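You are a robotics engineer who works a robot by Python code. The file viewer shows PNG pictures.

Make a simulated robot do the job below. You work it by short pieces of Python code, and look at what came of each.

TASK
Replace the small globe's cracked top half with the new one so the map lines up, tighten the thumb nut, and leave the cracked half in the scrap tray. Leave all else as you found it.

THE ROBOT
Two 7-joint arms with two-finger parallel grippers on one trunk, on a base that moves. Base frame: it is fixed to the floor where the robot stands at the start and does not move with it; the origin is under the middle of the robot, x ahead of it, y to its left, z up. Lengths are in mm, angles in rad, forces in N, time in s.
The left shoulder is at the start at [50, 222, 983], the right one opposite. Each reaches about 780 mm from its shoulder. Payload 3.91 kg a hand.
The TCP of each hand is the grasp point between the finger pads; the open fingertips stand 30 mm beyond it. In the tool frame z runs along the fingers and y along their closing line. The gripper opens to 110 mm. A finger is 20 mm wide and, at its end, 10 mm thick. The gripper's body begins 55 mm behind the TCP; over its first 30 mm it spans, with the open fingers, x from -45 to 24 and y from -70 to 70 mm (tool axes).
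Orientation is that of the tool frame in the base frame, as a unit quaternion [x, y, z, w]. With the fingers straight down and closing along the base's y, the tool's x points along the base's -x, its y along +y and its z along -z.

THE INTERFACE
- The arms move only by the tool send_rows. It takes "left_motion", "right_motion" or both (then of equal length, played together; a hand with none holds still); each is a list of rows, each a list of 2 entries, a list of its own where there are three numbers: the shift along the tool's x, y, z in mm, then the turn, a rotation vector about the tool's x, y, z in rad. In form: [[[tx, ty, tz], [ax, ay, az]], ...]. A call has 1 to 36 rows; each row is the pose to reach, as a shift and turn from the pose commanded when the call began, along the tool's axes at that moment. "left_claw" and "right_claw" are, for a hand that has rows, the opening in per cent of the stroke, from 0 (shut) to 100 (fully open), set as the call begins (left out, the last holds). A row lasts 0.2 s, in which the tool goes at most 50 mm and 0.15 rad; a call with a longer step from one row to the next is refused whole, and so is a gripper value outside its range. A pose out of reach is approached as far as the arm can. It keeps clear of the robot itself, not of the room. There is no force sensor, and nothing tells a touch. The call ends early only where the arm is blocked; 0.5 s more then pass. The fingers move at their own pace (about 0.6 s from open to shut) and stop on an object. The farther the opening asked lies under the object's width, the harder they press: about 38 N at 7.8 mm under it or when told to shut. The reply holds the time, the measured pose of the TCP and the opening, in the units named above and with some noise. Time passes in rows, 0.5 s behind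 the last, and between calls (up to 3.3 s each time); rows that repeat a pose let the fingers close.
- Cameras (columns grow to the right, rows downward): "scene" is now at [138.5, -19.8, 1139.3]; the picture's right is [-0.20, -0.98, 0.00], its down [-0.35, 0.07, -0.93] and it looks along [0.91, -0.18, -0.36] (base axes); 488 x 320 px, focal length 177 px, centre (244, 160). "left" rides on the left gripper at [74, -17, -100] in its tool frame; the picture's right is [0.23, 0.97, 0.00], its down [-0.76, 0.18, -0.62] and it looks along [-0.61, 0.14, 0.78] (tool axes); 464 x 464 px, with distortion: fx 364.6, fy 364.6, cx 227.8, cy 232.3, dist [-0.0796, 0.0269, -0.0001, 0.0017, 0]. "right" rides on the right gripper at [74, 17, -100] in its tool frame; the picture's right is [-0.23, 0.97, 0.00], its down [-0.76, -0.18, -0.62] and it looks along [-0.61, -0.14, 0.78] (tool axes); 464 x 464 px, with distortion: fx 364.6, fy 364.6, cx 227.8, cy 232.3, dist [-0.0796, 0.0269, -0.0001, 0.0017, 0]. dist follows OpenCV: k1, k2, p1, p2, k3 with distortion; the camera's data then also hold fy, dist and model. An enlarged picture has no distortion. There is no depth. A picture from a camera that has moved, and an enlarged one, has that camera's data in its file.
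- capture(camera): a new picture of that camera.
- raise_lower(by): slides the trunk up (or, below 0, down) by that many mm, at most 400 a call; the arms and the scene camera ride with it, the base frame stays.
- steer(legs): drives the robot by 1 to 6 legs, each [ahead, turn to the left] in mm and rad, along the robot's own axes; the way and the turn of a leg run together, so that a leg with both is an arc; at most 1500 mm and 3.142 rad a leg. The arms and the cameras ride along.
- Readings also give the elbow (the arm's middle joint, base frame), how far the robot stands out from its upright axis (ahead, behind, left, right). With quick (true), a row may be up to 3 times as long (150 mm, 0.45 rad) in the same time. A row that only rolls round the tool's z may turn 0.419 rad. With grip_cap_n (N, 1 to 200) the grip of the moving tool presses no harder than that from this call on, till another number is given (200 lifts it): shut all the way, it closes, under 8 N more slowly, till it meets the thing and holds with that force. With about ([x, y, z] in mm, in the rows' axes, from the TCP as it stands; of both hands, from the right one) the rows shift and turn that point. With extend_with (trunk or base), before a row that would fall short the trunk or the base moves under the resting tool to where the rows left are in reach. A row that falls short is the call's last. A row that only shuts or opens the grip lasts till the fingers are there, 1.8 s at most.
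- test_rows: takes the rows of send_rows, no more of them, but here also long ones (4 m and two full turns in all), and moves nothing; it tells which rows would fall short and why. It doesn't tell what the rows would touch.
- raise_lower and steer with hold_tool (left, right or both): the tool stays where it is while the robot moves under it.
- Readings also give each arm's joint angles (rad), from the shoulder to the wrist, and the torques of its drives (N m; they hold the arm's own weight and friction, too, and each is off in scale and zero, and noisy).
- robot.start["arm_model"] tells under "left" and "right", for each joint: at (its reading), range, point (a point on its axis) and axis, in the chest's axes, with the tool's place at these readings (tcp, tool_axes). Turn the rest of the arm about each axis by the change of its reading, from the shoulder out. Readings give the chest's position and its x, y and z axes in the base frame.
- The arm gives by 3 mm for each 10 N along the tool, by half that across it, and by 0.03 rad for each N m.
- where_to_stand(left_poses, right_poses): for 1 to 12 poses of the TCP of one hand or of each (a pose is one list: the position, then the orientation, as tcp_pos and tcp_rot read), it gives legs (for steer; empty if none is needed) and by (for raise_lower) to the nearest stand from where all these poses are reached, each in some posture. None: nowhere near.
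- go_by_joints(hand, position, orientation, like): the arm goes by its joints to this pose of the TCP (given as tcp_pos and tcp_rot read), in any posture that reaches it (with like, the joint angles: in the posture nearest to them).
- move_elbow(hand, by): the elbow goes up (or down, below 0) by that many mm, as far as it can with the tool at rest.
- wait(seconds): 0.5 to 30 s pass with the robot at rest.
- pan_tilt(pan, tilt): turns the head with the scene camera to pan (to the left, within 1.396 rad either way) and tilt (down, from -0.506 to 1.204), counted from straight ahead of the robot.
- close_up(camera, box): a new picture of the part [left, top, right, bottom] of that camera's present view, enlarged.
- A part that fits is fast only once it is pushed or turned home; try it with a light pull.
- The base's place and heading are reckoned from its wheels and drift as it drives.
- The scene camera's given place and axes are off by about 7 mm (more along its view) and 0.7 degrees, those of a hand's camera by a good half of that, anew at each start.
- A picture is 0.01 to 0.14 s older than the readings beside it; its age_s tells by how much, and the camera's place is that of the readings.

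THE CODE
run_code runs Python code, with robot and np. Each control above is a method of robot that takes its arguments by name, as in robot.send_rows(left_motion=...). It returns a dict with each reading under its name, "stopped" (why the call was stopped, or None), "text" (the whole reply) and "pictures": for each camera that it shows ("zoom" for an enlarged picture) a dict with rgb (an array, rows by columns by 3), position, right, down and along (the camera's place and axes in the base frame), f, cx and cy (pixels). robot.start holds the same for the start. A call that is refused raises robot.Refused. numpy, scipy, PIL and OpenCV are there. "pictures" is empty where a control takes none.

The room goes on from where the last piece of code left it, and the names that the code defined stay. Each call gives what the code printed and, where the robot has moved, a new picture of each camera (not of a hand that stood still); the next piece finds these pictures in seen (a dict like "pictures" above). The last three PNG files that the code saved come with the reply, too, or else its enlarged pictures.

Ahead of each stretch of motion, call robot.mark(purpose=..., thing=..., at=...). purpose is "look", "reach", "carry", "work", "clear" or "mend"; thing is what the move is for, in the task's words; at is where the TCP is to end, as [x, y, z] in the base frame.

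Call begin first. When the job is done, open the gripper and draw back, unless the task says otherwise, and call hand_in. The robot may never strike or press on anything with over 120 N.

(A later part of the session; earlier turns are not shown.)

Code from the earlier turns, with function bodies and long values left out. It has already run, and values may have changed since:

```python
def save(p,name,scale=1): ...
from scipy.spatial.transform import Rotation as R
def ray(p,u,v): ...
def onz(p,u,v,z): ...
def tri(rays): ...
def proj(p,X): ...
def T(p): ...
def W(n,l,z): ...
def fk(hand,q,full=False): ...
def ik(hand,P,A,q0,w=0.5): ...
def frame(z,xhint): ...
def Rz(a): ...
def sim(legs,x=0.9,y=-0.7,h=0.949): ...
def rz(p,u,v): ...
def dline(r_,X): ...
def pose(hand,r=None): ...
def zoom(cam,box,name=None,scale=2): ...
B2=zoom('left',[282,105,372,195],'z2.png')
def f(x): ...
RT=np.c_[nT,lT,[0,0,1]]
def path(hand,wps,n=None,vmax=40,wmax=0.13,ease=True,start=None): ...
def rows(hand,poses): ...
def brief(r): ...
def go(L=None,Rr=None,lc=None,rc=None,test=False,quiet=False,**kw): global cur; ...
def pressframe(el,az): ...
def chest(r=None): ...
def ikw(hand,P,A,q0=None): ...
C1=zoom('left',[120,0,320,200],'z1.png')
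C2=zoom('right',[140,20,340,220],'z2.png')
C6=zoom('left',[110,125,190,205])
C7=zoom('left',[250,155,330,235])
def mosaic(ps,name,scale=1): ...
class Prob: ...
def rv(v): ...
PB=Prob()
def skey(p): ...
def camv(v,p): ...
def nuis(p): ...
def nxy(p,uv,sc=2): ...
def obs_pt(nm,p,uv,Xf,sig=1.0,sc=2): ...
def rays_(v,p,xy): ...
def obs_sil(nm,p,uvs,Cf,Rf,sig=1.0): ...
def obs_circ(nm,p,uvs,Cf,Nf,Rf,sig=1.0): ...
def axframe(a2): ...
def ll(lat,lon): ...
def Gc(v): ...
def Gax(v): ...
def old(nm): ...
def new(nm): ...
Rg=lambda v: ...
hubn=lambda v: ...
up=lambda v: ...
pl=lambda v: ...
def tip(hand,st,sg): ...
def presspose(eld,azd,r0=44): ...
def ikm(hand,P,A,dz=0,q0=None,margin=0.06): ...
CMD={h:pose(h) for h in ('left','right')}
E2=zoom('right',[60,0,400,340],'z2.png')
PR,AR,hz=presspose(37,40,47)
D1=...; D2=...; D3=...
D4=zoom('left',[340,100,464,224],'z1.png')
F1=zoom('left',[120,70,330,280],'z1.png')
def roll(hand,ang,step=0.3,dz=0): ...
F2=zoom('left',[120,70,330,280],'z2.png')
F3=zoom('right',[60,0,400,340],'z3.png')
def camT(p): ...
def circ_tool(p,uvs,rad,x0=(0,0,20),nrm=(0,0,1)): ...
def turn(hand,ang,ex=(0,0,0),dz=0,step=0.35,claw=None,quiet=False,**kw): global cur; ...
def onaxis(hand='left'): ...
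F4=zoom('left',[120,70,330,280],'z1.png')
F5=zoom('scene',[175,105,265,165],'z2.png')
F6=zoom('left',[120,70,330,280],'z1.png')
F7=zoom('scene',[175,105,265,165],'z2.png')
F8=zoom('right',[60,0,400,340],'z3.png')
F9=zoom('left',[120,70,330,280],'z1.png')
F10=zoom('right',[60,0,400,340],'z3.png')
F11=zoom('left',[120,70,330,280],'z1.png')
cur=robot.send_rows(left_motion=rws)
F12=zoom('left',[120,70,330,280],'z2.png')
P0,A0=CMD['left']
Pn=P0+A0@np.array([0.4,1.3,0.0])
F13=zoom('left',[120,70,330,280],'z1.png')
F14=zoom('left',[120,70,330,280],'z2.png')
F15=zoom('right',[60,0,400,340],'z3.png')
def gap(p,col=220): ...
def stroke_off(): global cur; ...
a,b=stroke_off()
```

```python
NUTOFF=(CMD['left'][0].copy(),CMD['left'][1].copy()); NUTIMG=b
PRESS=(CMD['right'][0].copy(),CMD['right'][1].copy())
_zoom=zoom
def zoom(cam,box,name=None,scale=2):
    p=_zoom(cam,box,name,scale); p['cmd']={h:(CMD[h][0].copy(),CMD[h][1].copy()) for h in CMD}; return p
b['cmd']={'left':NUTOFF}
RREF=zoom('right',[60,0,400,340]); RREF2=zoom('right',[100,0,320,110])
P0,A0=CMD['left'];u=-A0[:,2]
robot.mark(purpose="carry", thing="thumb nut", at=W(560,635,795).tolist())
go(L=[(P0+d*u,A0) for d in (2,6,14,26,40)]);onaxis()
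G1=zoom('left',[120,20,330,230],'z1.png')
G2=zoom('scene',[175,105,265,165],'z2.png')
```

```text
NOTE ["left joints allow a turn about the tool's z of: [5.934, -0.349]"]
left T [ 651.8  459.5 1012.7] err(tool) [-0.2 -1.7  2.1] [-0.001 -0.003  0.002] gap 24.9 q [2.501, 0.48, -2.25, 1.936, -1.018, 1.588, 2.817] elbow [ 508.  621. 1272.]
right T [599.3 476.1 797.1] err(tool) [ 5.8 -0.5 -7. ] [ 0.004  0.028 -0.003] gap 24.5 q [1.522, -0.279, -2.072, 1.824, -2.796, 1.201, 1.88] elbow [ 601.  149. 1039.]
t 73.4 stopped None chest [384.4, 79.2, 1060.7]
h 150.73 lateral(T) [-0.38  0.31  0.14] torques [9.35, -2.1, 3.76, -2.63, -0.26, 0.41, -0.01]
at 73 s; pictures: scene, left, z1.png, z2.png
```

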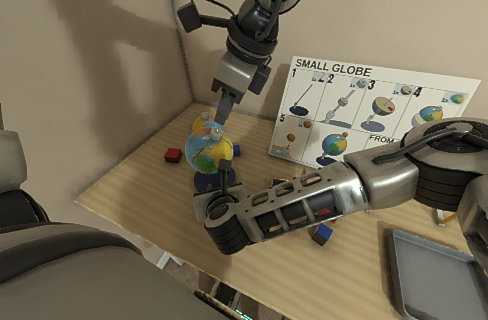

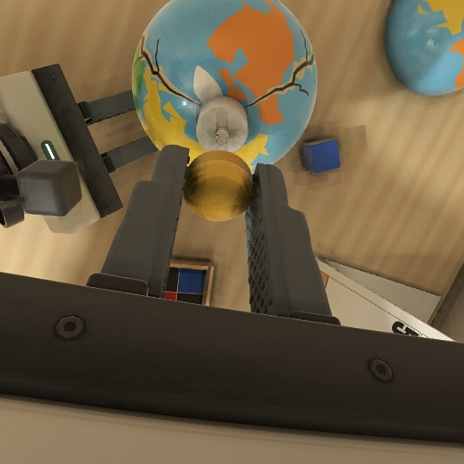

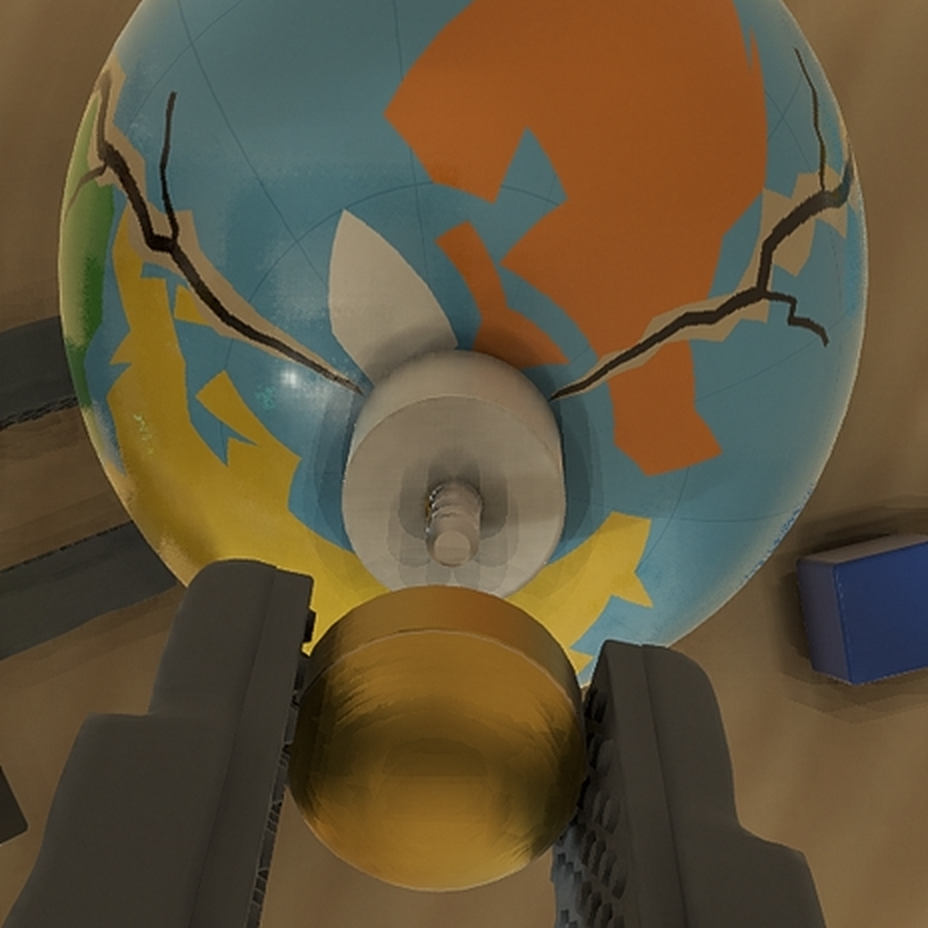

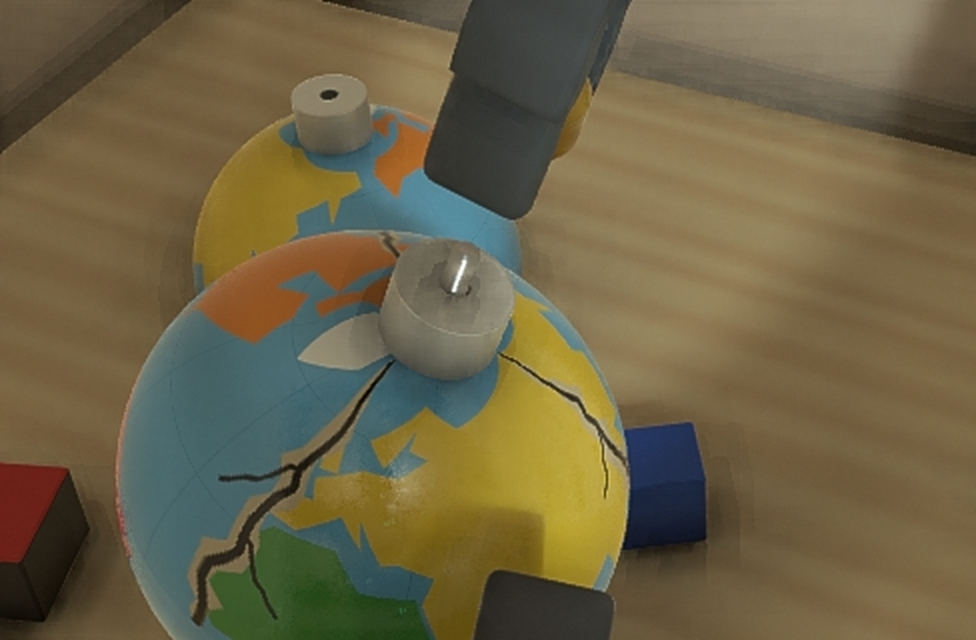

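```python
NOM={}
for h,ps in dict(left=(B2,C1,D1,F1,F2,F4,F6,F9,F11,F12,F13,F14,G1),right=(C2,E2,D2,F3,F8,F10,F15)).items():
    o=[];rr=[]
    for p in ps:
        P,A=pose(h,p['state']);o.append(A.T@(p['position']-P));rr.append(A.T@np.c_[p['right'],p['down'],p['along']])
    NOM[h]=(np.mean(o,0),R.from_matrix(rr).mean().as_matrix()); print(h,NOM[h][0],np.std(o,0))
PB.var('E_left',np.zeros(6),[1.2]*3+[0.003]*3);PB.var('E_right',np.zeros(6),[1.2]*3+[0.003]*3)
E0=W(650,480,970)
def camv(v,p):
    cam=p['cam']; m=v['m_'+cam]; k=skey(p)
    usecmd=p.get('free') and cam in p.get('cmd',{})
    if usecmd:
        P,A=p['cmd'][cam]; o=P+A@NOM[cam][0]; Rc=A@NOM[cam][1]
    else:
        Rc=np.c_[p['right'],p['down'],p['along']]; o=np.array(p['position'])
    o=o+Rc@m[:3]; Rc=Rc@rv(m[3:])
    if usecmd:
        e=v['E_'+cam];Re=rv(e[3:]); o=E0+Re@(o-E0)+e[:3]; Rc=Re@Rc
    if k in v:
        nz=v[k]; Rn=rv(nz[3:]); piv=pose(cam,p['state'])[0] if cam!='scene' else o
        o=piv+Rn@(o-piv)+nz[:3]; Rc=Rn@Rc
    return o,Rc
def nuis(p):
    s=(0.35,0.001) if (p.get('free') and p['cam'] in p.get('cmd',{})) else (1.1,0.0025)
    PB.var(skey(p),np.zeros(6),[s[0]]*3+[s[1]]*3)
for k in list(PB.pr):
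    if k.startswith('n_'): PB.pr[k]=(np.zeros(6),np.array([1.1]*3+[0.0025]*3))
# fingertips: tie to the camera mount only
PB.res=[(n_,f) for n_,f in PB.res if not n_.startswith(('tipL','tipR-','tipR+'))]
def obs_tool(nm,p,uv,Xf,sig=1.0):
    xy=nxy(p,uv)[0];cam=p['cam']
    def f(v):
        m=v['m_'+cam];o=NOM[cam][0]+NOM[cam][1]@m[:3];Rc=NOM[cam][1]@rv(m[3:])
        X=Rc.T@(Xf(v)-o);return (X[:2]/X[2]-xy)*p['f']/sig
    PB.res.append((nm,f))
def tipT(g,sg): return lambda v:np.array([v['tip'][0],sg*(g/2+v['tip'][1]),v['tip'][2]])
obs_tool('tl',C6,(601,212),tipT(46,-1),3);obs_tool('tl',C7,(388,160),tipT(46,1),3)
obs_tool('tr',C2,(247,635),tipT(24.3,-1),1.5);obs_tool('tr',C2,(551,570),tipT(24.3,1),1.5)
obs_tool('tl',F1,(310,353),tipT(24.6,-1),1.5);obs_tool('tl',F1,(604,419),tipT(24.6,1),1.5)
# loosened globe
PB.var('spin2',PB.v['spin']+1.5,10);PB.var('dC',[0,0,0],0.6)
def Gc2(v): return RT@(v['C']+v['dC'])
def old2(nm): return lambda v: Gc2(v)+v['Rg'][0]*axframe(v['ax'])@ll(v['f_'+nm][0],v['f_'+nm][1]+v['spin2'][0])
G1['free']=True; NUTIMG['free']=True
for p,lst in [(G1,[('green',344,209),('hud1',528,127),('hud2',566,198),('hud3',503,265),('alaska',721,453),('alaska2',648,475),('kam',654,605),('ck1',174,92),('ck3',828,346),('newf',384,113),('italy',111,364)]),
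              (NUTIMG,[('green',302,77),('hud2',571,67),('hud3',494,141),('alaska',760,357),('alaska2',673,387),('ck3',884,224),('italy',29,252)]),
              (F2,[('green',738,275),('ck1',862,16),('ck2',24,73),('newf',804,318)]),
              (F4,[('alaska',228,50),('alaska2',306,150),('ck2',878,72)]),
              (G2,[('green',297,359),('ck1',220,478),('ck2',605,496),('newf',252,344)])]:
    for nm,u_,v_ in lst: obs_pt(nm+'_o2_'+skey(p),p,(u_,v_),old2(nm))
for nm,uv in [('kam',(417,748)),('alaska',(338,797)),('japan',(455,713))]: obs_pt(nm+'_n',F2,uv,new(nm))
obs_pt('hubn',F2,(433,914),hubn)
for nm,uv in [('kam',(447,440)),('alaska',(430,621)),('alaska2',(521,598)),('japan',(446,345)),('yellow',(513,232)),('china',(428,97))]: obs_pt(nm+'_n',D4,uv,new(nm))
obs_pt('hubn',D4,(783,591),hubn);obs_pt('hubn',G2,(329,94),hubn)
obs_sil('silG1',G1,[(58,260),(868,255),(137,3),(790,3),(135,510),(800,515)],Gc2,Rg)
obs_circ('hub top',G1,[(342,500),(567,500),(454,396),(375,425),(535,428)],lambda v:Gc2(v)+v['hh'][0]*Gax(v),Gax,lambda v:v['rh'][0],1.5)
PB.var('htip',[85],10)
obs_pt('rodtip',G1,(452,548),lambda v:Gc(v)+v['htip'][0]*Gax(v))
PB.solve();PB.show('m_left','m_right','m_scene','E_left','C','dC','ax','Rg','spin','spin2','Cn','spinn','hh','hn','rn','htip','plate','rp','tip')
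```

```text
left [  73.557  -17.705 -101.176] [0.822 0.804 0.778]
right [  74.87    17.992 -100.016] [0.915 0.428 0.747]
cost 87.8 nres 550 nvar 180
  big nut top [ 4.5 -0.2  0.3  0.6]
m_left [ 4.75  0.33  4.97  0.   -0.   -0.  ] +- [0.369 0.735 1.106 0.002 0.003 0.003]
m_right [-1.11  3.84  5.82 -0.   -0.   -0.  ] +- [0.539 0.837 1.318 0.004 0.003 0.004]
m_scene [  6.75   2.53 -14.12  -0.01   0.     0.01] +- [1.405 1.426 2.294 0.003 0.003 0.004]
E_left [-1.751  0.664 -0.805 -0.003  0.001  0.   ] +- [0.543 0.63  0.664 0.003 0.003 0.003]
C [650.66 518.45 876.19] +- [0.409 0.471 1.018]
dC [ 0.384 -0.591  0.165] +- [0.256 0.425 0.457]
ax [ 0.005 -0.399] +- [0.003 0.002]
Rg [59.88] +- [0.267]
spin [180.34] +- [0.285]
spin2 [181.11] +- [0.308]
Cn [848.07 664.63 761.75] +- [1.402 1.202 1.681]
spinn [50.44] +- [0.368]
hh [73.69] +- [0.386]
hn [78.7  87.05] +- [0.595 0.547]
rn [13.1] +- [0.093]
htip [86.48] +- [1.276]
plate [650.02 518.2  768.67] +- [0.882 0.982 1.864]
rp [60.91] +- [0.618]
tip [ 9.2   1.05 30.13] +- [0.594 0.168 0.469]
at 73 s; pictures: none, as the robot has not moved
```

```python
np.set_printoptions(precision=4,suppress=True)
for nm,p in dict(F6=F6,F9=F9,F12=F12,F13=F13,D1=D1,F1=F1,NUT=NUTIMG,G1=G1).items():
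    P,A=pose('left',p['state']);print(nm,T(p['position']).round(1),p['along'],p['right'],'| tcp',T(P).round(1))
for nm,p in dict(D2=D2,F3=F3,F8=F8,F10=F10,F15=F15,RREF=RREF).items():
    P,A=pose('right',p['state']);print(nm,T(p['position']).round(1),p['along'],p['right'],'| tcp',T(P).round(1))
for nm,p in dict(D3=D3,F5=F5,F7=F7,G2=G2).items(): print(nm,T(p['position']).round(1),p['along'],p['state']['chest position'])
for p in (NUTIMG,G1):
    P,A=p['cmd']['left'];print(A.T@(p['position']-P),R.from_matrix((A@NOM['left'][1]).T@np.c_[p['right'],p['down'],p['along']]).as_rotvec())
np.set_printoptions(precision=3,suppress=True)
```

```text
F6 [ 624.5  498.4 1094.2] [ 0.0648 -0.3106 -0.9483] [ 0.9615 -0.2349  0.1426] | tcp [653.4 474.6 973.1]
F9 [ 624.2  497.  1093.8] [ 0.0669 -0.3085 -0.9488] [ 0.9618 -0.2332  0.1436] | tcp [651.  473.6 971.9]
F12 [ 591.2  474.5 1082.5] [ 0.4068 -0.2973 -0.8638] [0.8981 0.3032 0.3187] | tcp [652.1 475.2 972.8]
F13 [ 591.7  474.6 1082.7] [ 0.4103 -0.2967 -0.8623] [0.8955 0.3097 0.3195] | tcp [651.9 476.4 973.4]
D1 [ 588.2  473.6 1082.1] [ 0.4152 -0.2933 -0.8612] [0.8936 0.3091 0.3255] | tcp [649.7 475.4 973. ]
F1 [ 592.2  474.7 1082.2] [ 0.4081 -0.2967 -0.8634] [0.8959 0.3121 0.3162] | tcp [654.  475.  971.3]
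NUT [ 623.5  500.2 1097.1] [ 0.0634 -0.3119 -0.948 ] [ 0.9624 -0.2325  0.1408] | tcp [652.6 476.  977.7]
G1 [ 624.5  483.8 1132.6] [ 0.0609 -0.3122 -0.948 ] [ 0.9616 -0.2362  0.1396] | tcp [ 651.8  459.5 1012.7]
D2 [581.5 437.7 916.8] [ 0.269  0.17  -0.948] [-0.0274 -0.9825 -0.1839] | tcp [598.9 476.2 797.2]
F3 [581.9 437.7 916.7] [ 0.2684  0.1701 -0.9482] [-0.028  -0.9825 -0.1841] | tcp [599.2 476.2 797.1]
F8 [582.  437.7 916.7] [ 0.2685  0.1703 -0.9481] [-0.0278 -0.9824 -0.1843] | tcp [599.3 476.3 797.1]
F10 [582.  437.7 916.8] [ 0.2684  0.1705 -0.9481] [-0.028  -0.9824 -0.1846] | tcp [599.3 476.3 797.2]
F15 [582.  437.8 916.7] [ 0.2683  0.1701 -0.9482] [-0.0277 -0.9825 -0.1841] | tcp [599.3 476.3 797.1]
RREF [582.  437.7 916.7] [ 0.2685  0.1699 -0.9482] [-0.028  -0.9825 -0.1839] | tcp [599.3 476.1 797.1]
D3 [ 392.5  315.4 1178.5] [ 0.6885 -0.1223 -0.7149] [384.6, 80.9, 1061.9]
F5 [ 392.4  315.3 1176.3] [ 0.6885 -0.1223 -0.7148] [384.5, 79.2, 1061.2]
F7 [ 392.6  315.6 1178. ] [ 0.6883 -0.1223 -0.715 ] [384.8, 79.1, 1061.6]
G2 [ 392.6  315.4 1177.2] [ 0.6884 -0.1222 -0.715 ] [384.4, 79.2, 1060.7]
[ 73.9947 -19.5297 -99.1557] [-0.0014  0.0013 -0.0017]
[ 72.7818 -18.9978 -98.2798] [-0.0023 -0.001   0.0015]
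at 73 s; pictures: none, as the robot has not moved
```

```python
v=PB.v;C=Gc(v);ax=Gax(v);ZT=761.0
def cray(p,u,v_,sc=1):
    vv={k:x for k,x in PB.v.items() if not k.startswith('n_') or k==skey(p)}
    o,d=rays_(vv,p,nxy(p,(u,v_),sc));return o,d[0]
def conz(p,u,v_,z,sc=1):
    o,d=cray(p,u,v_,sc);return o+d*(z-o[2])/d[2]
def cap(cam):
    p=dict(robot.capture(camera=cam)['pictures'][cam]);p['cam']=cam;p['state']=cur;p['cmd']={h:(CMD[h][0].copy(),CMD[h][1].copy()) for h in CMD};return p
sc=cap('scene')
print('table corners',T(conz(sc,75,201,ZT)),T(conz(sc,193,103,ZT)),'red block',T(conz(sc,173,153,ZT+20)))
def gpts(hand,gap):
    pts=[]
    for x in (-10,10):
        for s in (-1,1):
            for z,t in ((30,10),(10,13),(-20,18),(-55,22)): pts+= [(x,s*gap/2,z),(x,s*(gap/2+t),z)]
    for x in (-45,-10,24):
        for y in (-70,-35,0,35,70):
            for z in (-55,-85,-120): pts.append((x,y,z))
    o,Rc=NOM[hand]
    for a in (-20,0,20):
        for b_ in (-20,0,20):
            for c_ in (5,-30): pts.append(o+Rc@[a,b_,c_])
    for a in np.arange(0,6.28,0.52):
        for z in (-140,-190,-240): pts.append((58*np.cos(a),58*np.sin(a),z))
    return np.array(pts,float)
def clear(hand,poses,gap):
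    g=gpts(hand,gap);out=[]
    for P,A in poses:
        X=P+g@A.T;d=X-C;h=np.clip(d@ax,0,86)
        out.append((round(min(np.linalg.norm(d,axis=1).min()-60,np.linalg.norm(d-h[:,None]*ax,axis=1).min()-13)),round(X[:,2].min()-ZT)))
    return out
def mutual(Lp,Rp,gl=25,gr=46):
    n=max(len(Lp),len(Rp));out=[]
    for i in range(n):
        P,A=Lp[min(i,len(Lp)-1)];X=P+gpts('left',gl)@A.T;P,A=Rp[min(i,len(Rp)-1)];Y=P+gpts('right',gr)@A.T
        out.append(round(np.linalg.norm(X[:,None]-Y[None],axis=2).min()))
    return out
def down(azd): return RT@frame([0,0,-1],[np.cos(np.radians(azd)),np.sin(np.radians(azd)),0])
def axial(azd): return axframe(PB.v['ax'])@Rz(np.radians(azd))@np.diag([1,-1,-1.])
print('left az now',np.degrees(np.arctan2(*(axframe(v['ax']).T@CMD['left'][1][:,0])[[1,0]])))
AN=down(120);PN=W(570,640,ZT+30)
Rp=path('right',[(PRESS[0]+[0,0,22]-12*hz,PRESS[1]),(PRESS[0]+[0,0,75]-65*hz,PRESS[1]),(W(580,400,990),RT@frame([0.35,0.45,-0.82],[0.6,0.8,0])),(C+150*ax,axial(60))])
Lp=path('left',[(W(615,570,1015),RT@frame([0,0.15,-1],[-0.4,0.9,0])),(PN+[0,0,130],AN),(PN+[0,0,14],AN)],n=len(Rp))
print(clear('right',Rp,46));print(clear('left',Lp,25));print(mutual(Lp,Rp))
print(ikw('left',PN,AN),ikw('right',C+92*ax,axial(60)))
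t=go(L=Lp,Rr=Rp,test=True)
```

```text
table corners [430.027 830.023 761.   ] [1004.98   845.777  761.   ] red block [673.931 688.39  781.   ]
left az now 98.68942654794171
[(34, 18), (32, 45), (45, 69), (43, 101), (53, 141), (72, 178), (75, 199), (64, 208), (43, 214), (30, 215), (29, 215)]
[(18, 221), (34, 221), (54, 221), (66, 220), (70, 199), (75, 165), (76, 130), (61, 96), (45, 59), (41, 29), (42, 14)]
[54, 66, 79, 85, 109, 120, 131, 127, 120, 109, 101]
(array([ 2.16,  1.67, -2.45,  2.26, -1.8 ,  1.38,  2.76]), np.float64(0.0), array([ 336.,  799., 1040.])) (array([ 1.49, -0.23, -1.23,  1.31, -1.7 ,  1.49,  0.43]), np.float64(0.0), array([ 604.,  135., 1046.]))
11 rows: every row is in reach
at 73 s; pictures: scene
```

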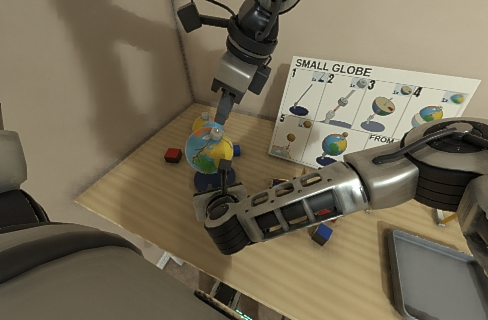

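```python
AN=down(60);PN=W(742,642,ZT+30)
Lp=path('left',[(W(705,570,1020),RT@frame([0,0.15,-1],[0.25,0.95,0])),(PN+[0,0,130],AN),(PN+[0,0,14],AN)],n=len(Rp)+1)
Rp=path('right',[(PRESS[0]+[0,0,22]-12*hz,PRESS[1]),(PRESS[0]+[0,0,75]-65*hz,PRESS[1]),(W(580,400,990),RT@frame([0.35,0.45,-0.82],[0.6,0.8,0])),(C+150*ax,axial(45))],n=len(Lp))
print(clear('right',Rp,46));print(clear('left',Lp,25));print(mutual(Lp,Rp))
print(ikw('left',PN,AN),ikw('right',C+92*ax,axial(45)))
t=go(L=Lp,Rr=Rp,test=True)
ok='every row' in t['text'] and min(mutual(Lp,Rp))>40 and min(c[0] for c in clear('left',Lp[1:],25))>20
print(ok)
```

```text
[(34, 17), (31, 43), (44, 66), (43, 95), (50, 133), (68, 170), (75, 195), (72, 204), (59, 209), (42, 213), (31, 213), (29, 213)]
[(18, 223), (24, 226), (46, 227), (62, 227), (73, 224), (76, 201), (81, 165), (83, 129), (67, 95), (52, 58), (49, 28), (50, 14)]
[64, 81, 108, 126, 146, 175, 191, 191, 168, 142, 130, 122]
(array([ 1.98,  0.98, -2.45,  1.58, -1.31,  1.06,  1.5 ]), np.float64(0.0), array([ 506.,  736., 1118.])) (array([ 1.49, -0.24, -1.22,  1.31, -1.7 ,  1.49,  0.69]), np.float64(0.0), array([ 604.,  136., 1044.]))
12 rows: every row is in reach
True
at 73 s; pictures: scene
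```

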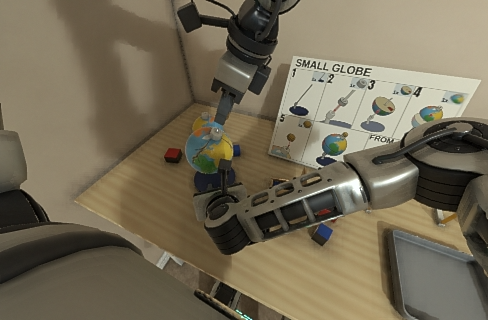

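```python
robot.mark(purpose="carry", thing="thumb nut", at=PN.tolist())
go(L=Lp,Rr=Rp)
H1=zoom('right',[130,0,330,200],'z1.png');H1['free']=True
H2=zoom('left',[60,0,400,340],'z2.png');H2['free']=True
H3=zoom('scene',[150,95,270,215],'z3.png')
```

```text
NOTE ["left joints allow a turn about the tool's z of: [4.538, -1.396]", "right joints allow a turn about the tool's z of: [2.443, -3.665]"]
left T [741.  641.7 802.8] err(tool) [-0.7 -0.7  2.2] [ 0.002  0.    -0.004] gap 24.9 q [1.829, 1.079, -2.152, 1.595, -1.45, 1.218, 1.543] elbow [ 494.  753. 1090.]
right T [ 651.6  461.5 1011.5] err(tool) [ 1.4 -1.2  3.2] [ 0.004 -0.002  0.004] gap 24.4 q [1.813, -0.12, -1.428, 1.339, -1.304, 1.325, 0.675] elbow [ 604.  102. 1135.]
t 77.0 stopped None chest [386.7, 79.9, 1060.5]
at 77 s; pictures: scene, right, left, z1.png, z2.png, z3.png
```

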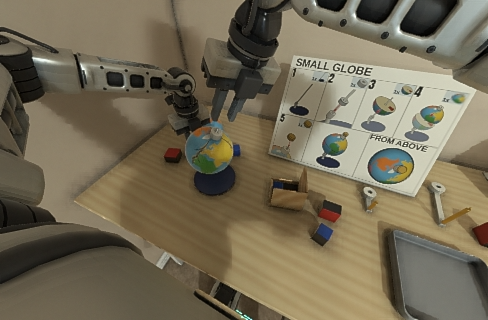

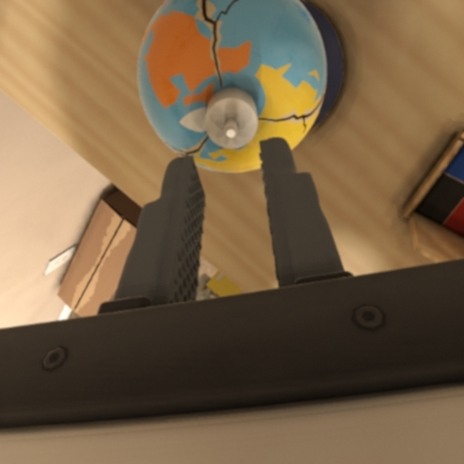

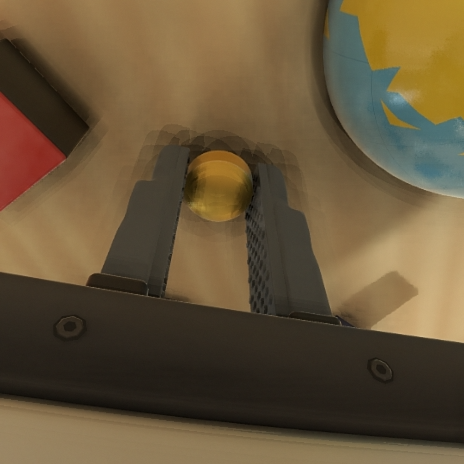

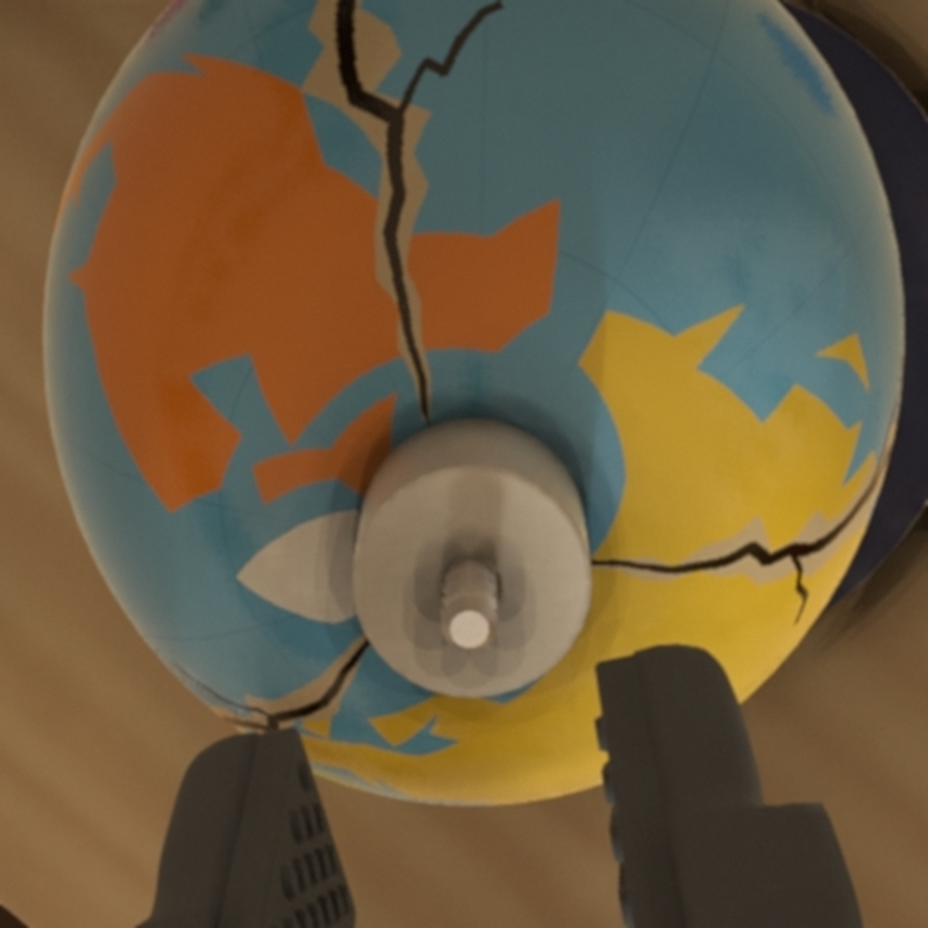

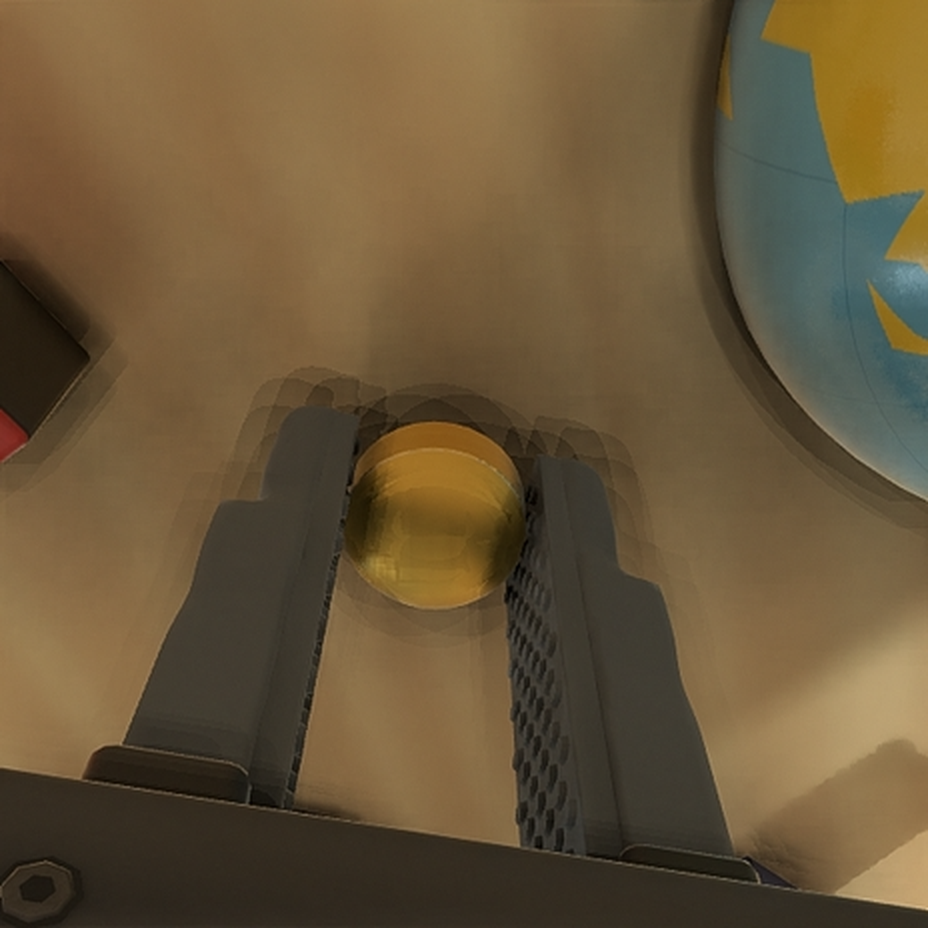

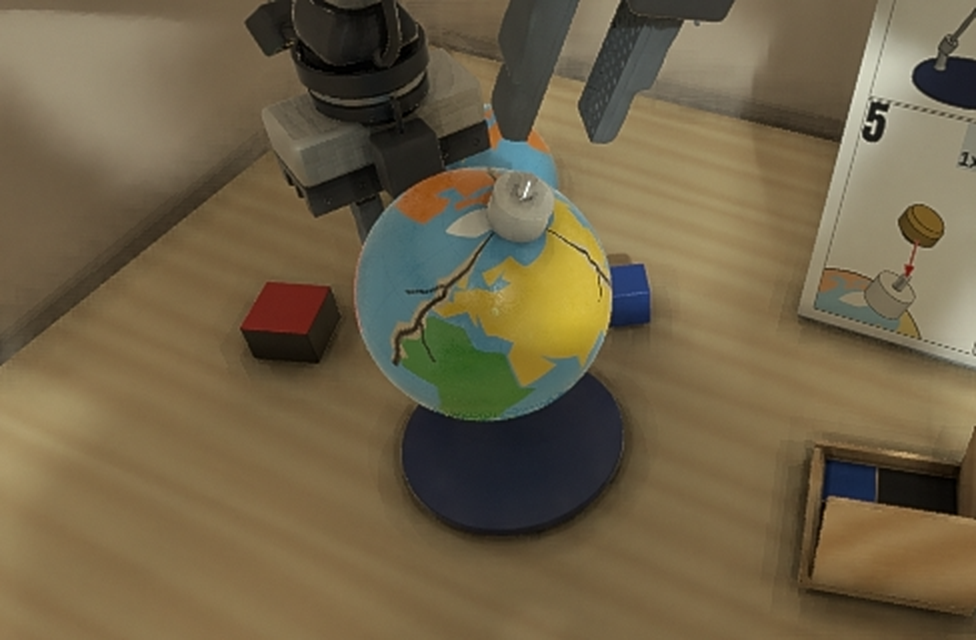

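```python
for nm,u_,v_ in [('green',236,577),('hud1',190,378),('hud2',249,353),('hud3',292,446),('alaska',560,198),('alaska2',549,313),('kam',746,304),('newf',172,513),('ck3',502,6),('ck2',797,625),('japan',815,355)]:
    obs_pt(nm+'_o2_H1',H1,(u_,v_),old2(nm))
obs_pt('rodtip',H1,(469,629),lambda v:Gc(v)+v['htip'][0]*Gax(v))
obs_sil('silH1',H1,[(42,335),(906,330),(470,806),(163,5),(785,5),(140,632),(830,603)],Gc2,Rg)
obs_circ('hub top',H1,[(353,580),(592,580),(472,464),(472,697)],lambda v:Gc2(v)+v['hh'][0]*Gax(v),Gax,lambda v:v['rh'][0],1.5)
for nm,uv in [('china',(760,39)),('yellow',(925,190))]: obs_pt(nm+'_n_H2',H2,uv,new(nm))
obs_circ('new rim',H2,[(731,5),(715,150),(737,300),(800,405),(925,500)],lambda v:RT@v['Cn'],up,Rg,1.5)
PB.solve();PB.show('m_left','m_right','E_left','E_right','C','dC','ax','Rg','spin2','Cn','spinn','hh','htip','plate')
v=PB.v;C=Gc(v);ax=Gax(v)
def Ecmd(hand,P,A=None):
    """fit frame -> my commanded frame"""
    e=PB.v['E_'+hand];Re=rv(e[3:]);P2=E0+Re.T@(P-e[:3]-E0)
    return P2 if A is None else (P2,Re.T@A)
def intool(p,X):
    """point X (fit frame) in the tool frame of picture p's hand, via the fitted camera pose"""
    v=PB.v;o,Rc=camv(v,p);cam=p['cam'];m=v['m_'+cam];ot=NOM[cam][0]+NOM[cam][1]@m[:3];Rt=NOM[cam][1]@rv(m[3:])
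    return ot+Rt@Rc.T@(X-o)
a_=intool(H1,Gc2(v)+62*ax);b_=intool(H1,Gc2(v)+92*ax);print('hub low, tcp goal in R tool',a_,b_,(a_-b_)/30)
print('table in L tool',intool(H2,W(742,642,v['Cn'][2])))
```

```text
cost 106.6 nres 606 nvar 192
  big nut top [ 4.5 -0.1  0.2  0.7]
  big new rim [ 0.1 -0.9 -0.4  0.   6.1]
m_left [ 4.7   0.2   5.09  0.   -0.   -0.  ] +- [0.343 0.703 1.062 0.002 0.002 0.002]
m_right [-1.08  3.43  6.84 -0.   -0.   -0.01] +- [0.476 0.755 1.203 0.003 0.003 0.004]
E_left [-1.726  0.68  -0.775 -0.002  0.001 -0.   ] +- [0.502 0.548 0.635 0.003 0.002 0.002]
E_right [-0.49  0.82 -2.04  0.   -0.    0.  ] +- [0.644 0.588 0.91  0.003 0.003 0.003]
C [650.86 518.67 875.88] +- [0.369 0.421 0.859]
dC [ 0.249 -0.559  0.408] +- [0.186 0.289 0.433]
ax [ 0.004 -0.4  ] +- [0.003 0.002]
Rg [59.97] +- [0.206]
spin2 [181.03] +- [0.271]
Cn [847.93 664.54 762.06] +- [0.86  0.812 0.966]
spinn [50.44] +- [0.327]
hh [73.79] +- [0.297]
htip [86.21] +- [0.819]
plate [650.25 518.37 768.23] +- [0.857 0.95  1.685]
hub low, tcp goal in R tool [ 1.028  0.872 85.591] [ 0.981  0.798 55.591] [0.002 0.002 1.   ]
table in L tool [ 1.66   0.927 41.702]
at 77 s; pictures: none, as the robot has not moved
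```

```python
P0,A0=CMD['left'];PNs=P0+A0@[0,0,11.3]
P1,A1=CMD['right'];PH=P1+A1@[1.0,0.8,55.6]
Lp=[(P0+A0@[0,0,d],A0) for d in (4,7,9.5,10.8,11.3)]
Rp=[(P1+A1@[1.0*min(1,d/20),0.8*min(1,d/20),d],A1) for d in (5,20,38,51,55.6)]
robot.mark(purpose="reach", thing="cracked top half", at=PH.tolist())
tq0=cur['left_joint torques']
go(L=Lp,Rr=Rp,rc=42)
print(tq0,cur['left_joint torques'])
I1=zoom('right',[130,50,340,260],'z1.png');I1['free']=True
I2=zoom('left',[120,70,330,280],'z2.png')
I3=zoom('scene',[175,105,265,165],'z3.png')
```

```text
NOTE ["left joints allow a turn about the tool's z of: [4.538, -1.396]", "right joints allow a turn about the tool's z of: [2.793, -3.665]"]
left T [741.8 642.6 792.3] err(tool) [ 0.4 -0.5  1.4] [ 0.002  0.    -0.004] gap 24.9 q [1.803, 1.073, -2.155, 1.587, -1.457, 1.192, 1.541] elbow [ 497.  753. 1084.]
right T [653.5 480.7 961. ] err(tool) [0.1 1.4 1.5] [ 0.004 -0.005  0.005] gap 45.9 q [1.737, -0.176, -1.503, 1.311, -1.368, 1.243, 0.675] elbow [ 608.  120. 1112.]
t 78.3 stopped None chest [386.7, 79.8, 1060.5]
[11.17, -2.17, 5.95, 0.0, -0.1, 0.07, 0.01] [11.01, -2.22, 5.13, -0.31, 0.04, 0.09, -0.05]
at 78 s; pictures: scene, right, left, z1.png, z2.png, z3.png
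```

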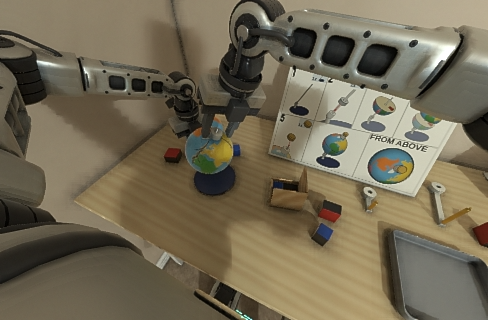

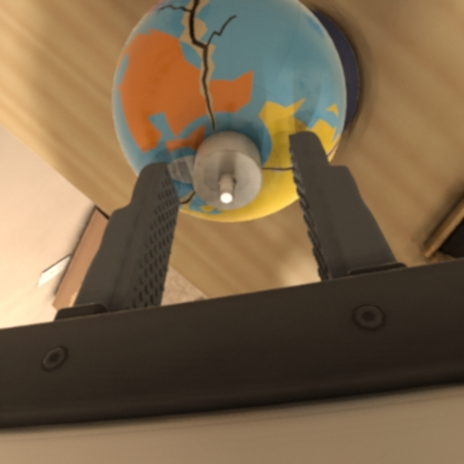

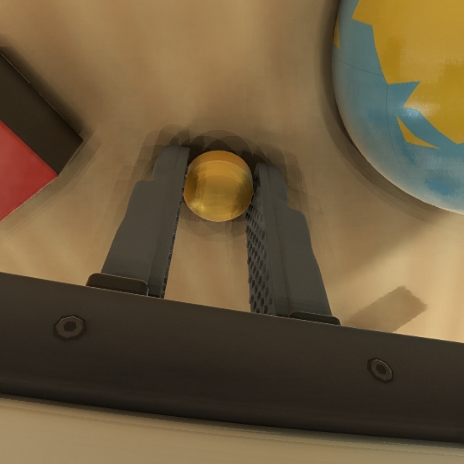

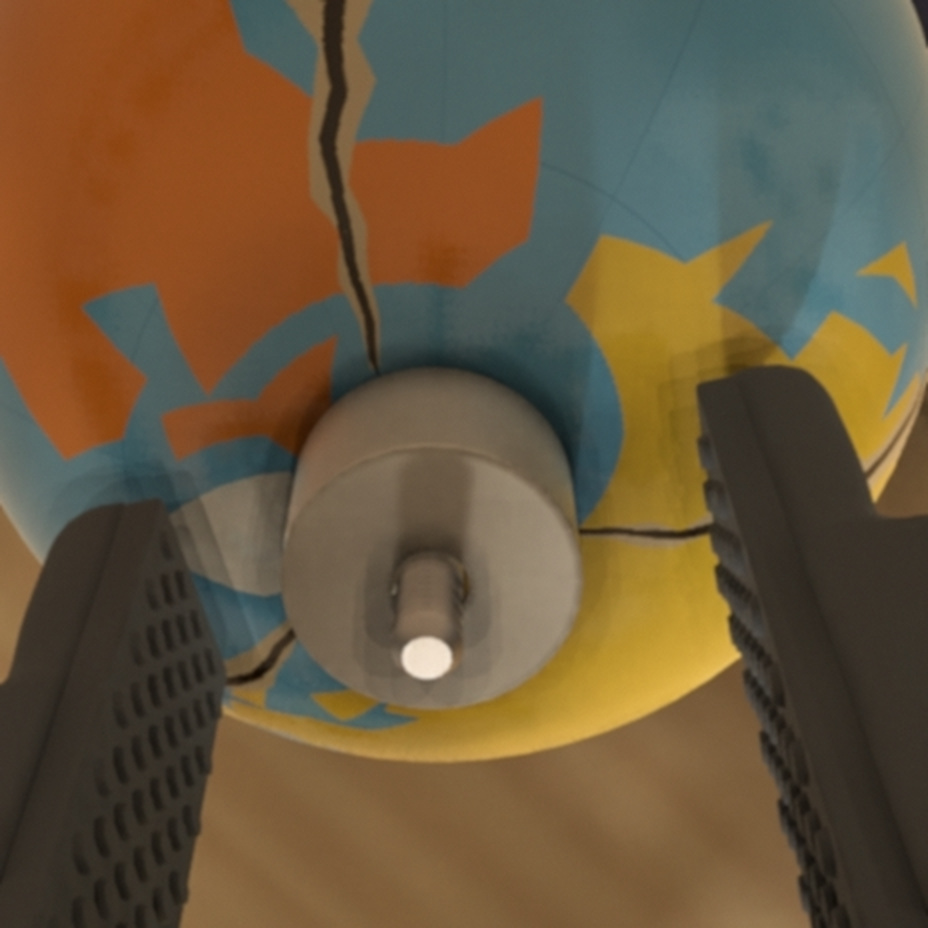

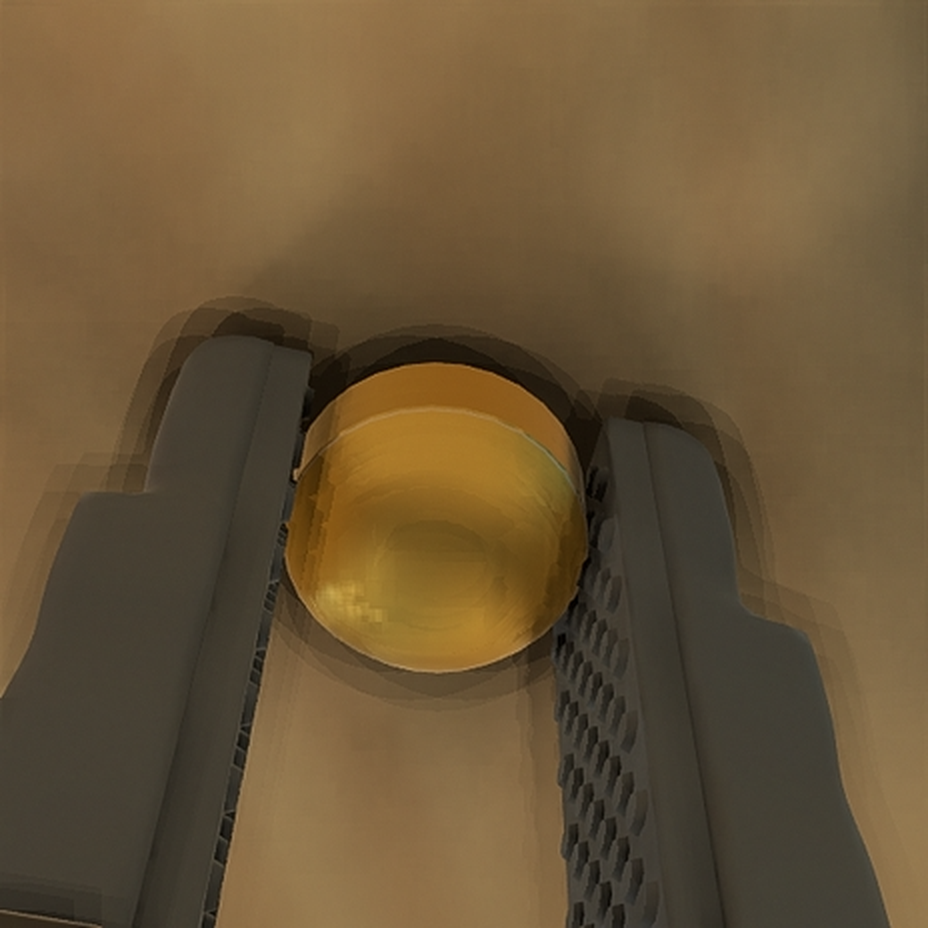

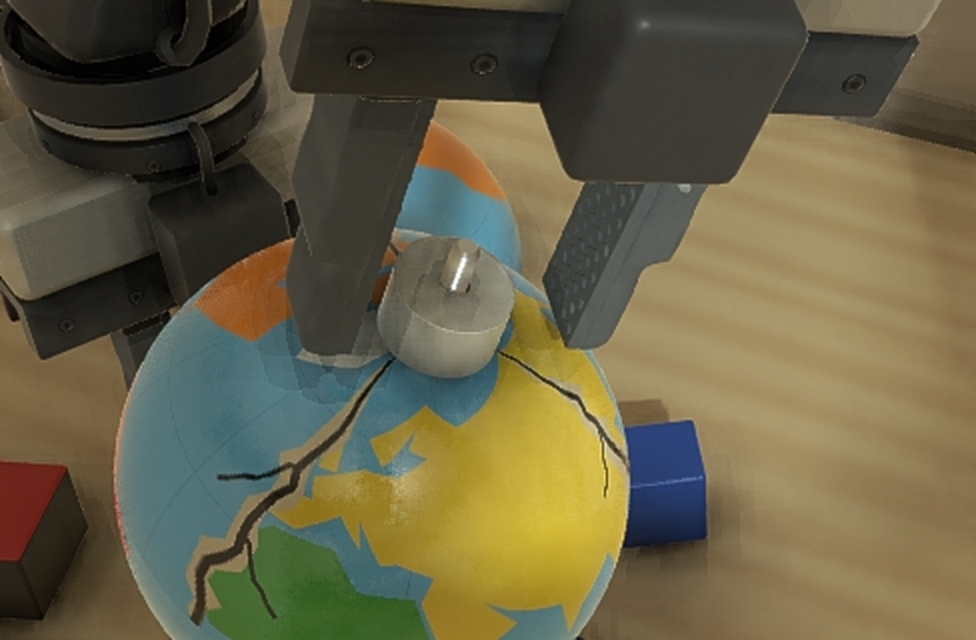

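```python
def mount(h):
    m=PB.v['m_'+h];return NOM[h][0]+NOM[h][1]@m[:3],NOM[h][1]@rv(m[3:])
MT={h:mount(h) for h in ('left','right')}
hb,e=circ_tool(I1,[(283,580),(582,575),(432,446),(432,708),(330,480),(535,482)],13.15);print(hb,e)
print('nut in L',circ_tool(I2,[(286,537),(587,537),(436,406),(436,673),(335,437),(540,441)],13.1))
P1,A1=CMD['right'];PH=P1+A1@[0,np.clip(hb[1],-1.5,1.5),0]
NUTDOWN=(CMD['left'][0].copy(),CMD['left'][1].copy())
robot.mark(purpose="reach", thing="cracked top half", at=PH.tolist())
go(L=[CMD['left']],Rr=[(PH,A1)],lc=40,rc=0)
J1=zoom('right',[130,50,340,260],'z1.png')
J2=zoom('left',[120,70,330,280],'z2.png');J2['free']=True
```

```text
[-0.68 -1.31 23.02] [-0.07 -0.04  0.02  0.05  0.05 -0.01]
nut in L (array([ 0.65,  0.06, 17.02]), array([-0.3 , -0.33,  0.12,  0.25,  0.1 ,  0.13]))
NOTE ["left joints allow a turn about the tool's z of: [4.538, -1.396]", "right joints allow a turn about the tool's z of: [2.793, -3.665]"]
left T [741.8 642.6 792.4] err(tool) [ 0.4 -0.5  1.3] [ 0.002  0.    -0.004] gap 43.9 q [1.803, 1.073, -2.155, 1.587, -1.457, 1.192, 1.541] elbow [ 497.  753. 1084.]
right T [652.  481.6 961.6] err(tool) [-0.2  0.9  1.4] [ 0.004 -0.002  0.004] gap 24.6 q [1.738, -0.18, -1.501, 1.311, -1.368, 1.241, 0.679] elbow [ 604.  122. 1109.]
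t 79.1 stopped None chest [386.7, 79.8, 1060.5]
at 79 s; pictures: scene, right, left, z1.png, z2.png
```

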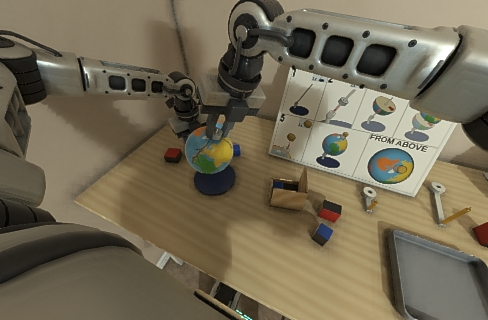

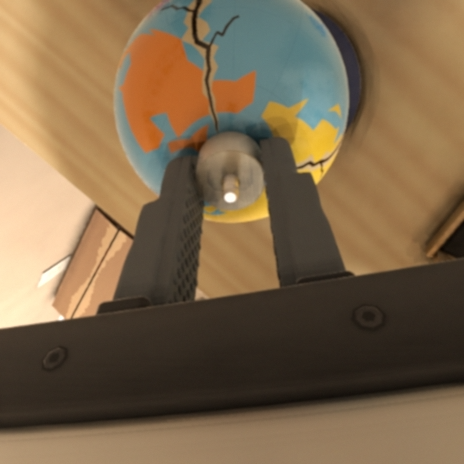

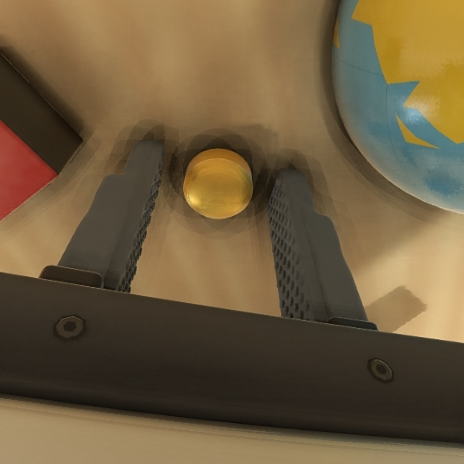

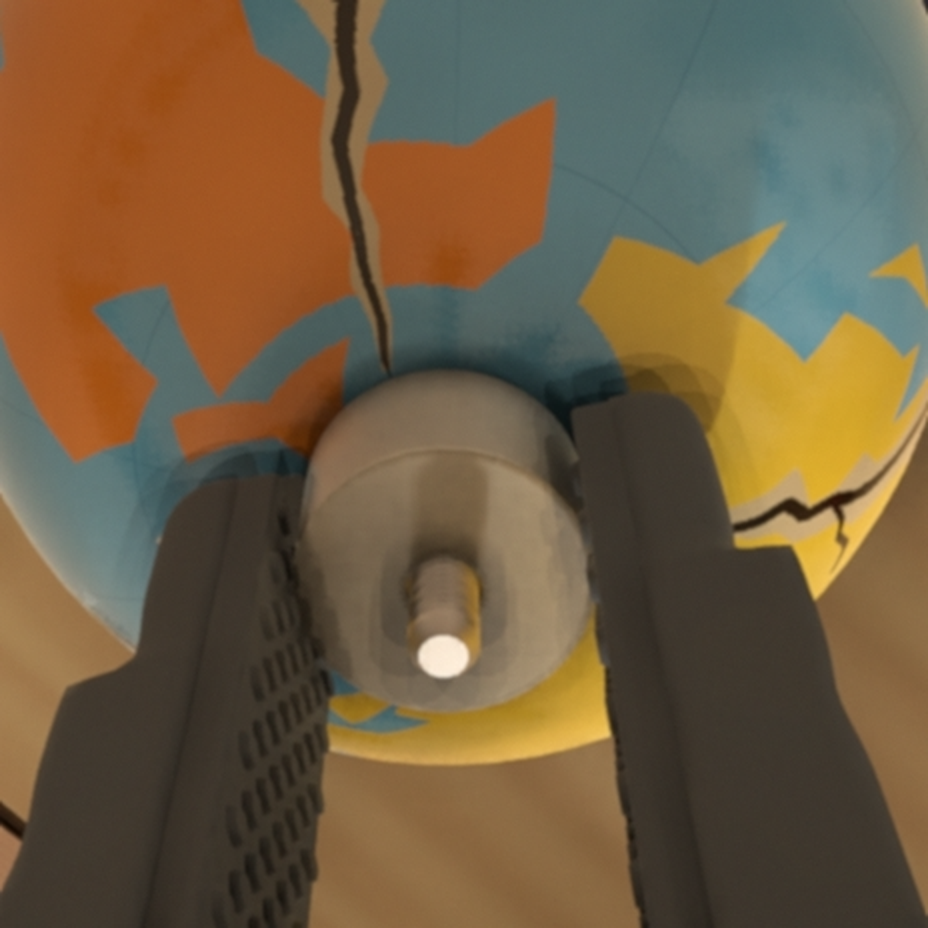

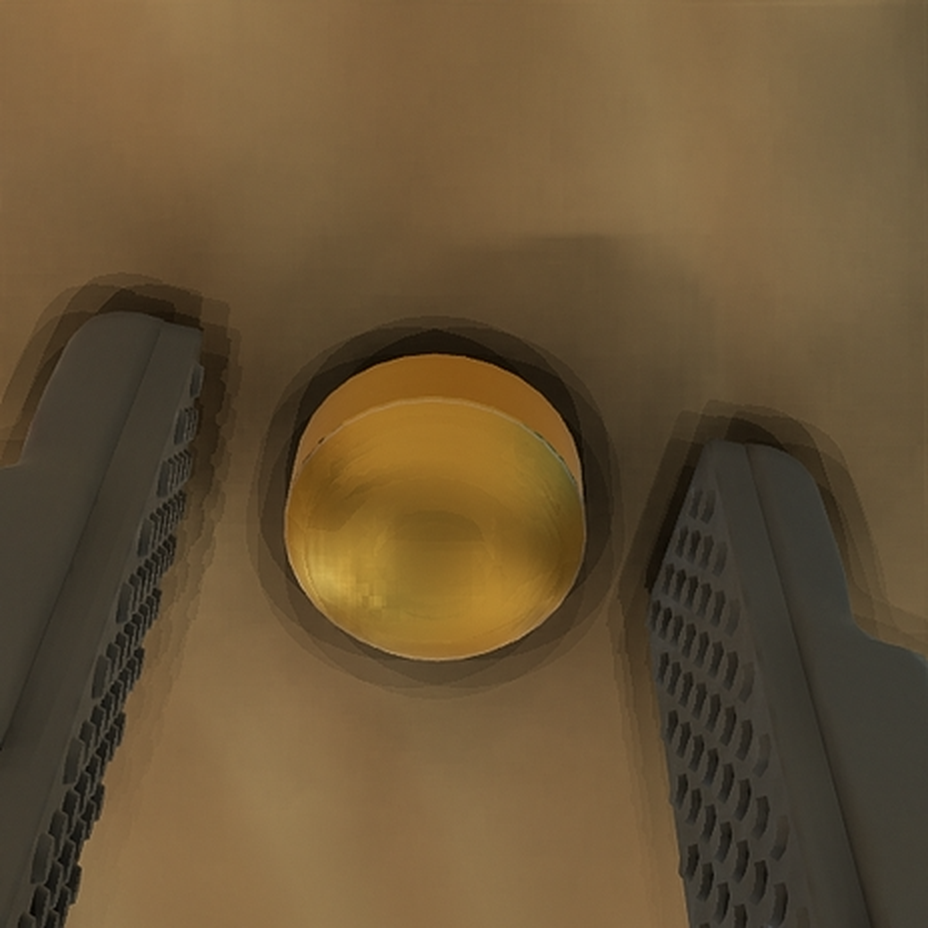

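```python
P0,A0=CMD['left'];P1,A1=CMD['right'];HUBR=(P1.copy(),A1.copy())
uR=-A1[:,2]
Rp=[(P1+d*uR,A1) for d in (1.5,4,8,14)]
Lp=[(P0+[0,0,d],A0) for d in (6,22,45,60)]
robot.mark(purpose="carry", thing="cracked top half", at=W(592,0,855).tolist())
K0=zoom('scene',[165,125,265,200])
go(L=Lp,Rr=Rp)
K1=zoom('scene',[165,125,265,200],'z1.png')
K2=zoom('right',[90,0,380,290],'z2.png')
print(cur['right_joint torques'])
```

```text
NOTE ["left joints allow a turn about the tool's z of: [4.538, -1.396]", "right joints allow a turn about the tool's z of: [2.793, -3.665]"]
left T [740.  642.1 852.8] err(tool) [-0.9 -1.8  0.9] [ 0.002  0.    -0.004] gap 43.9 q [1.92, 1.114, -2.098, 1.625, -1.428, 1.354, 1.541] elbow [ 482.  758. 1103.]
right T [652.  474.7 974.1] err(tool) [-1.2  1.8  1.2] [ 0.004 -0.001  0.002] gap 24.6 q [1.758, -0.157, -1.482, 1.33, -1.354, 1.26, 0.681] elbow [ 603.  118. 1118.]
t 80.4 stopped None chest [386.9, 80.0, 1060.5]
[13.34, 1.17, 4.45, -2.67, 0.14, -0.07, 0.0]
at 80 s; pictures: scene, right, left, z1.png, z2.png
```

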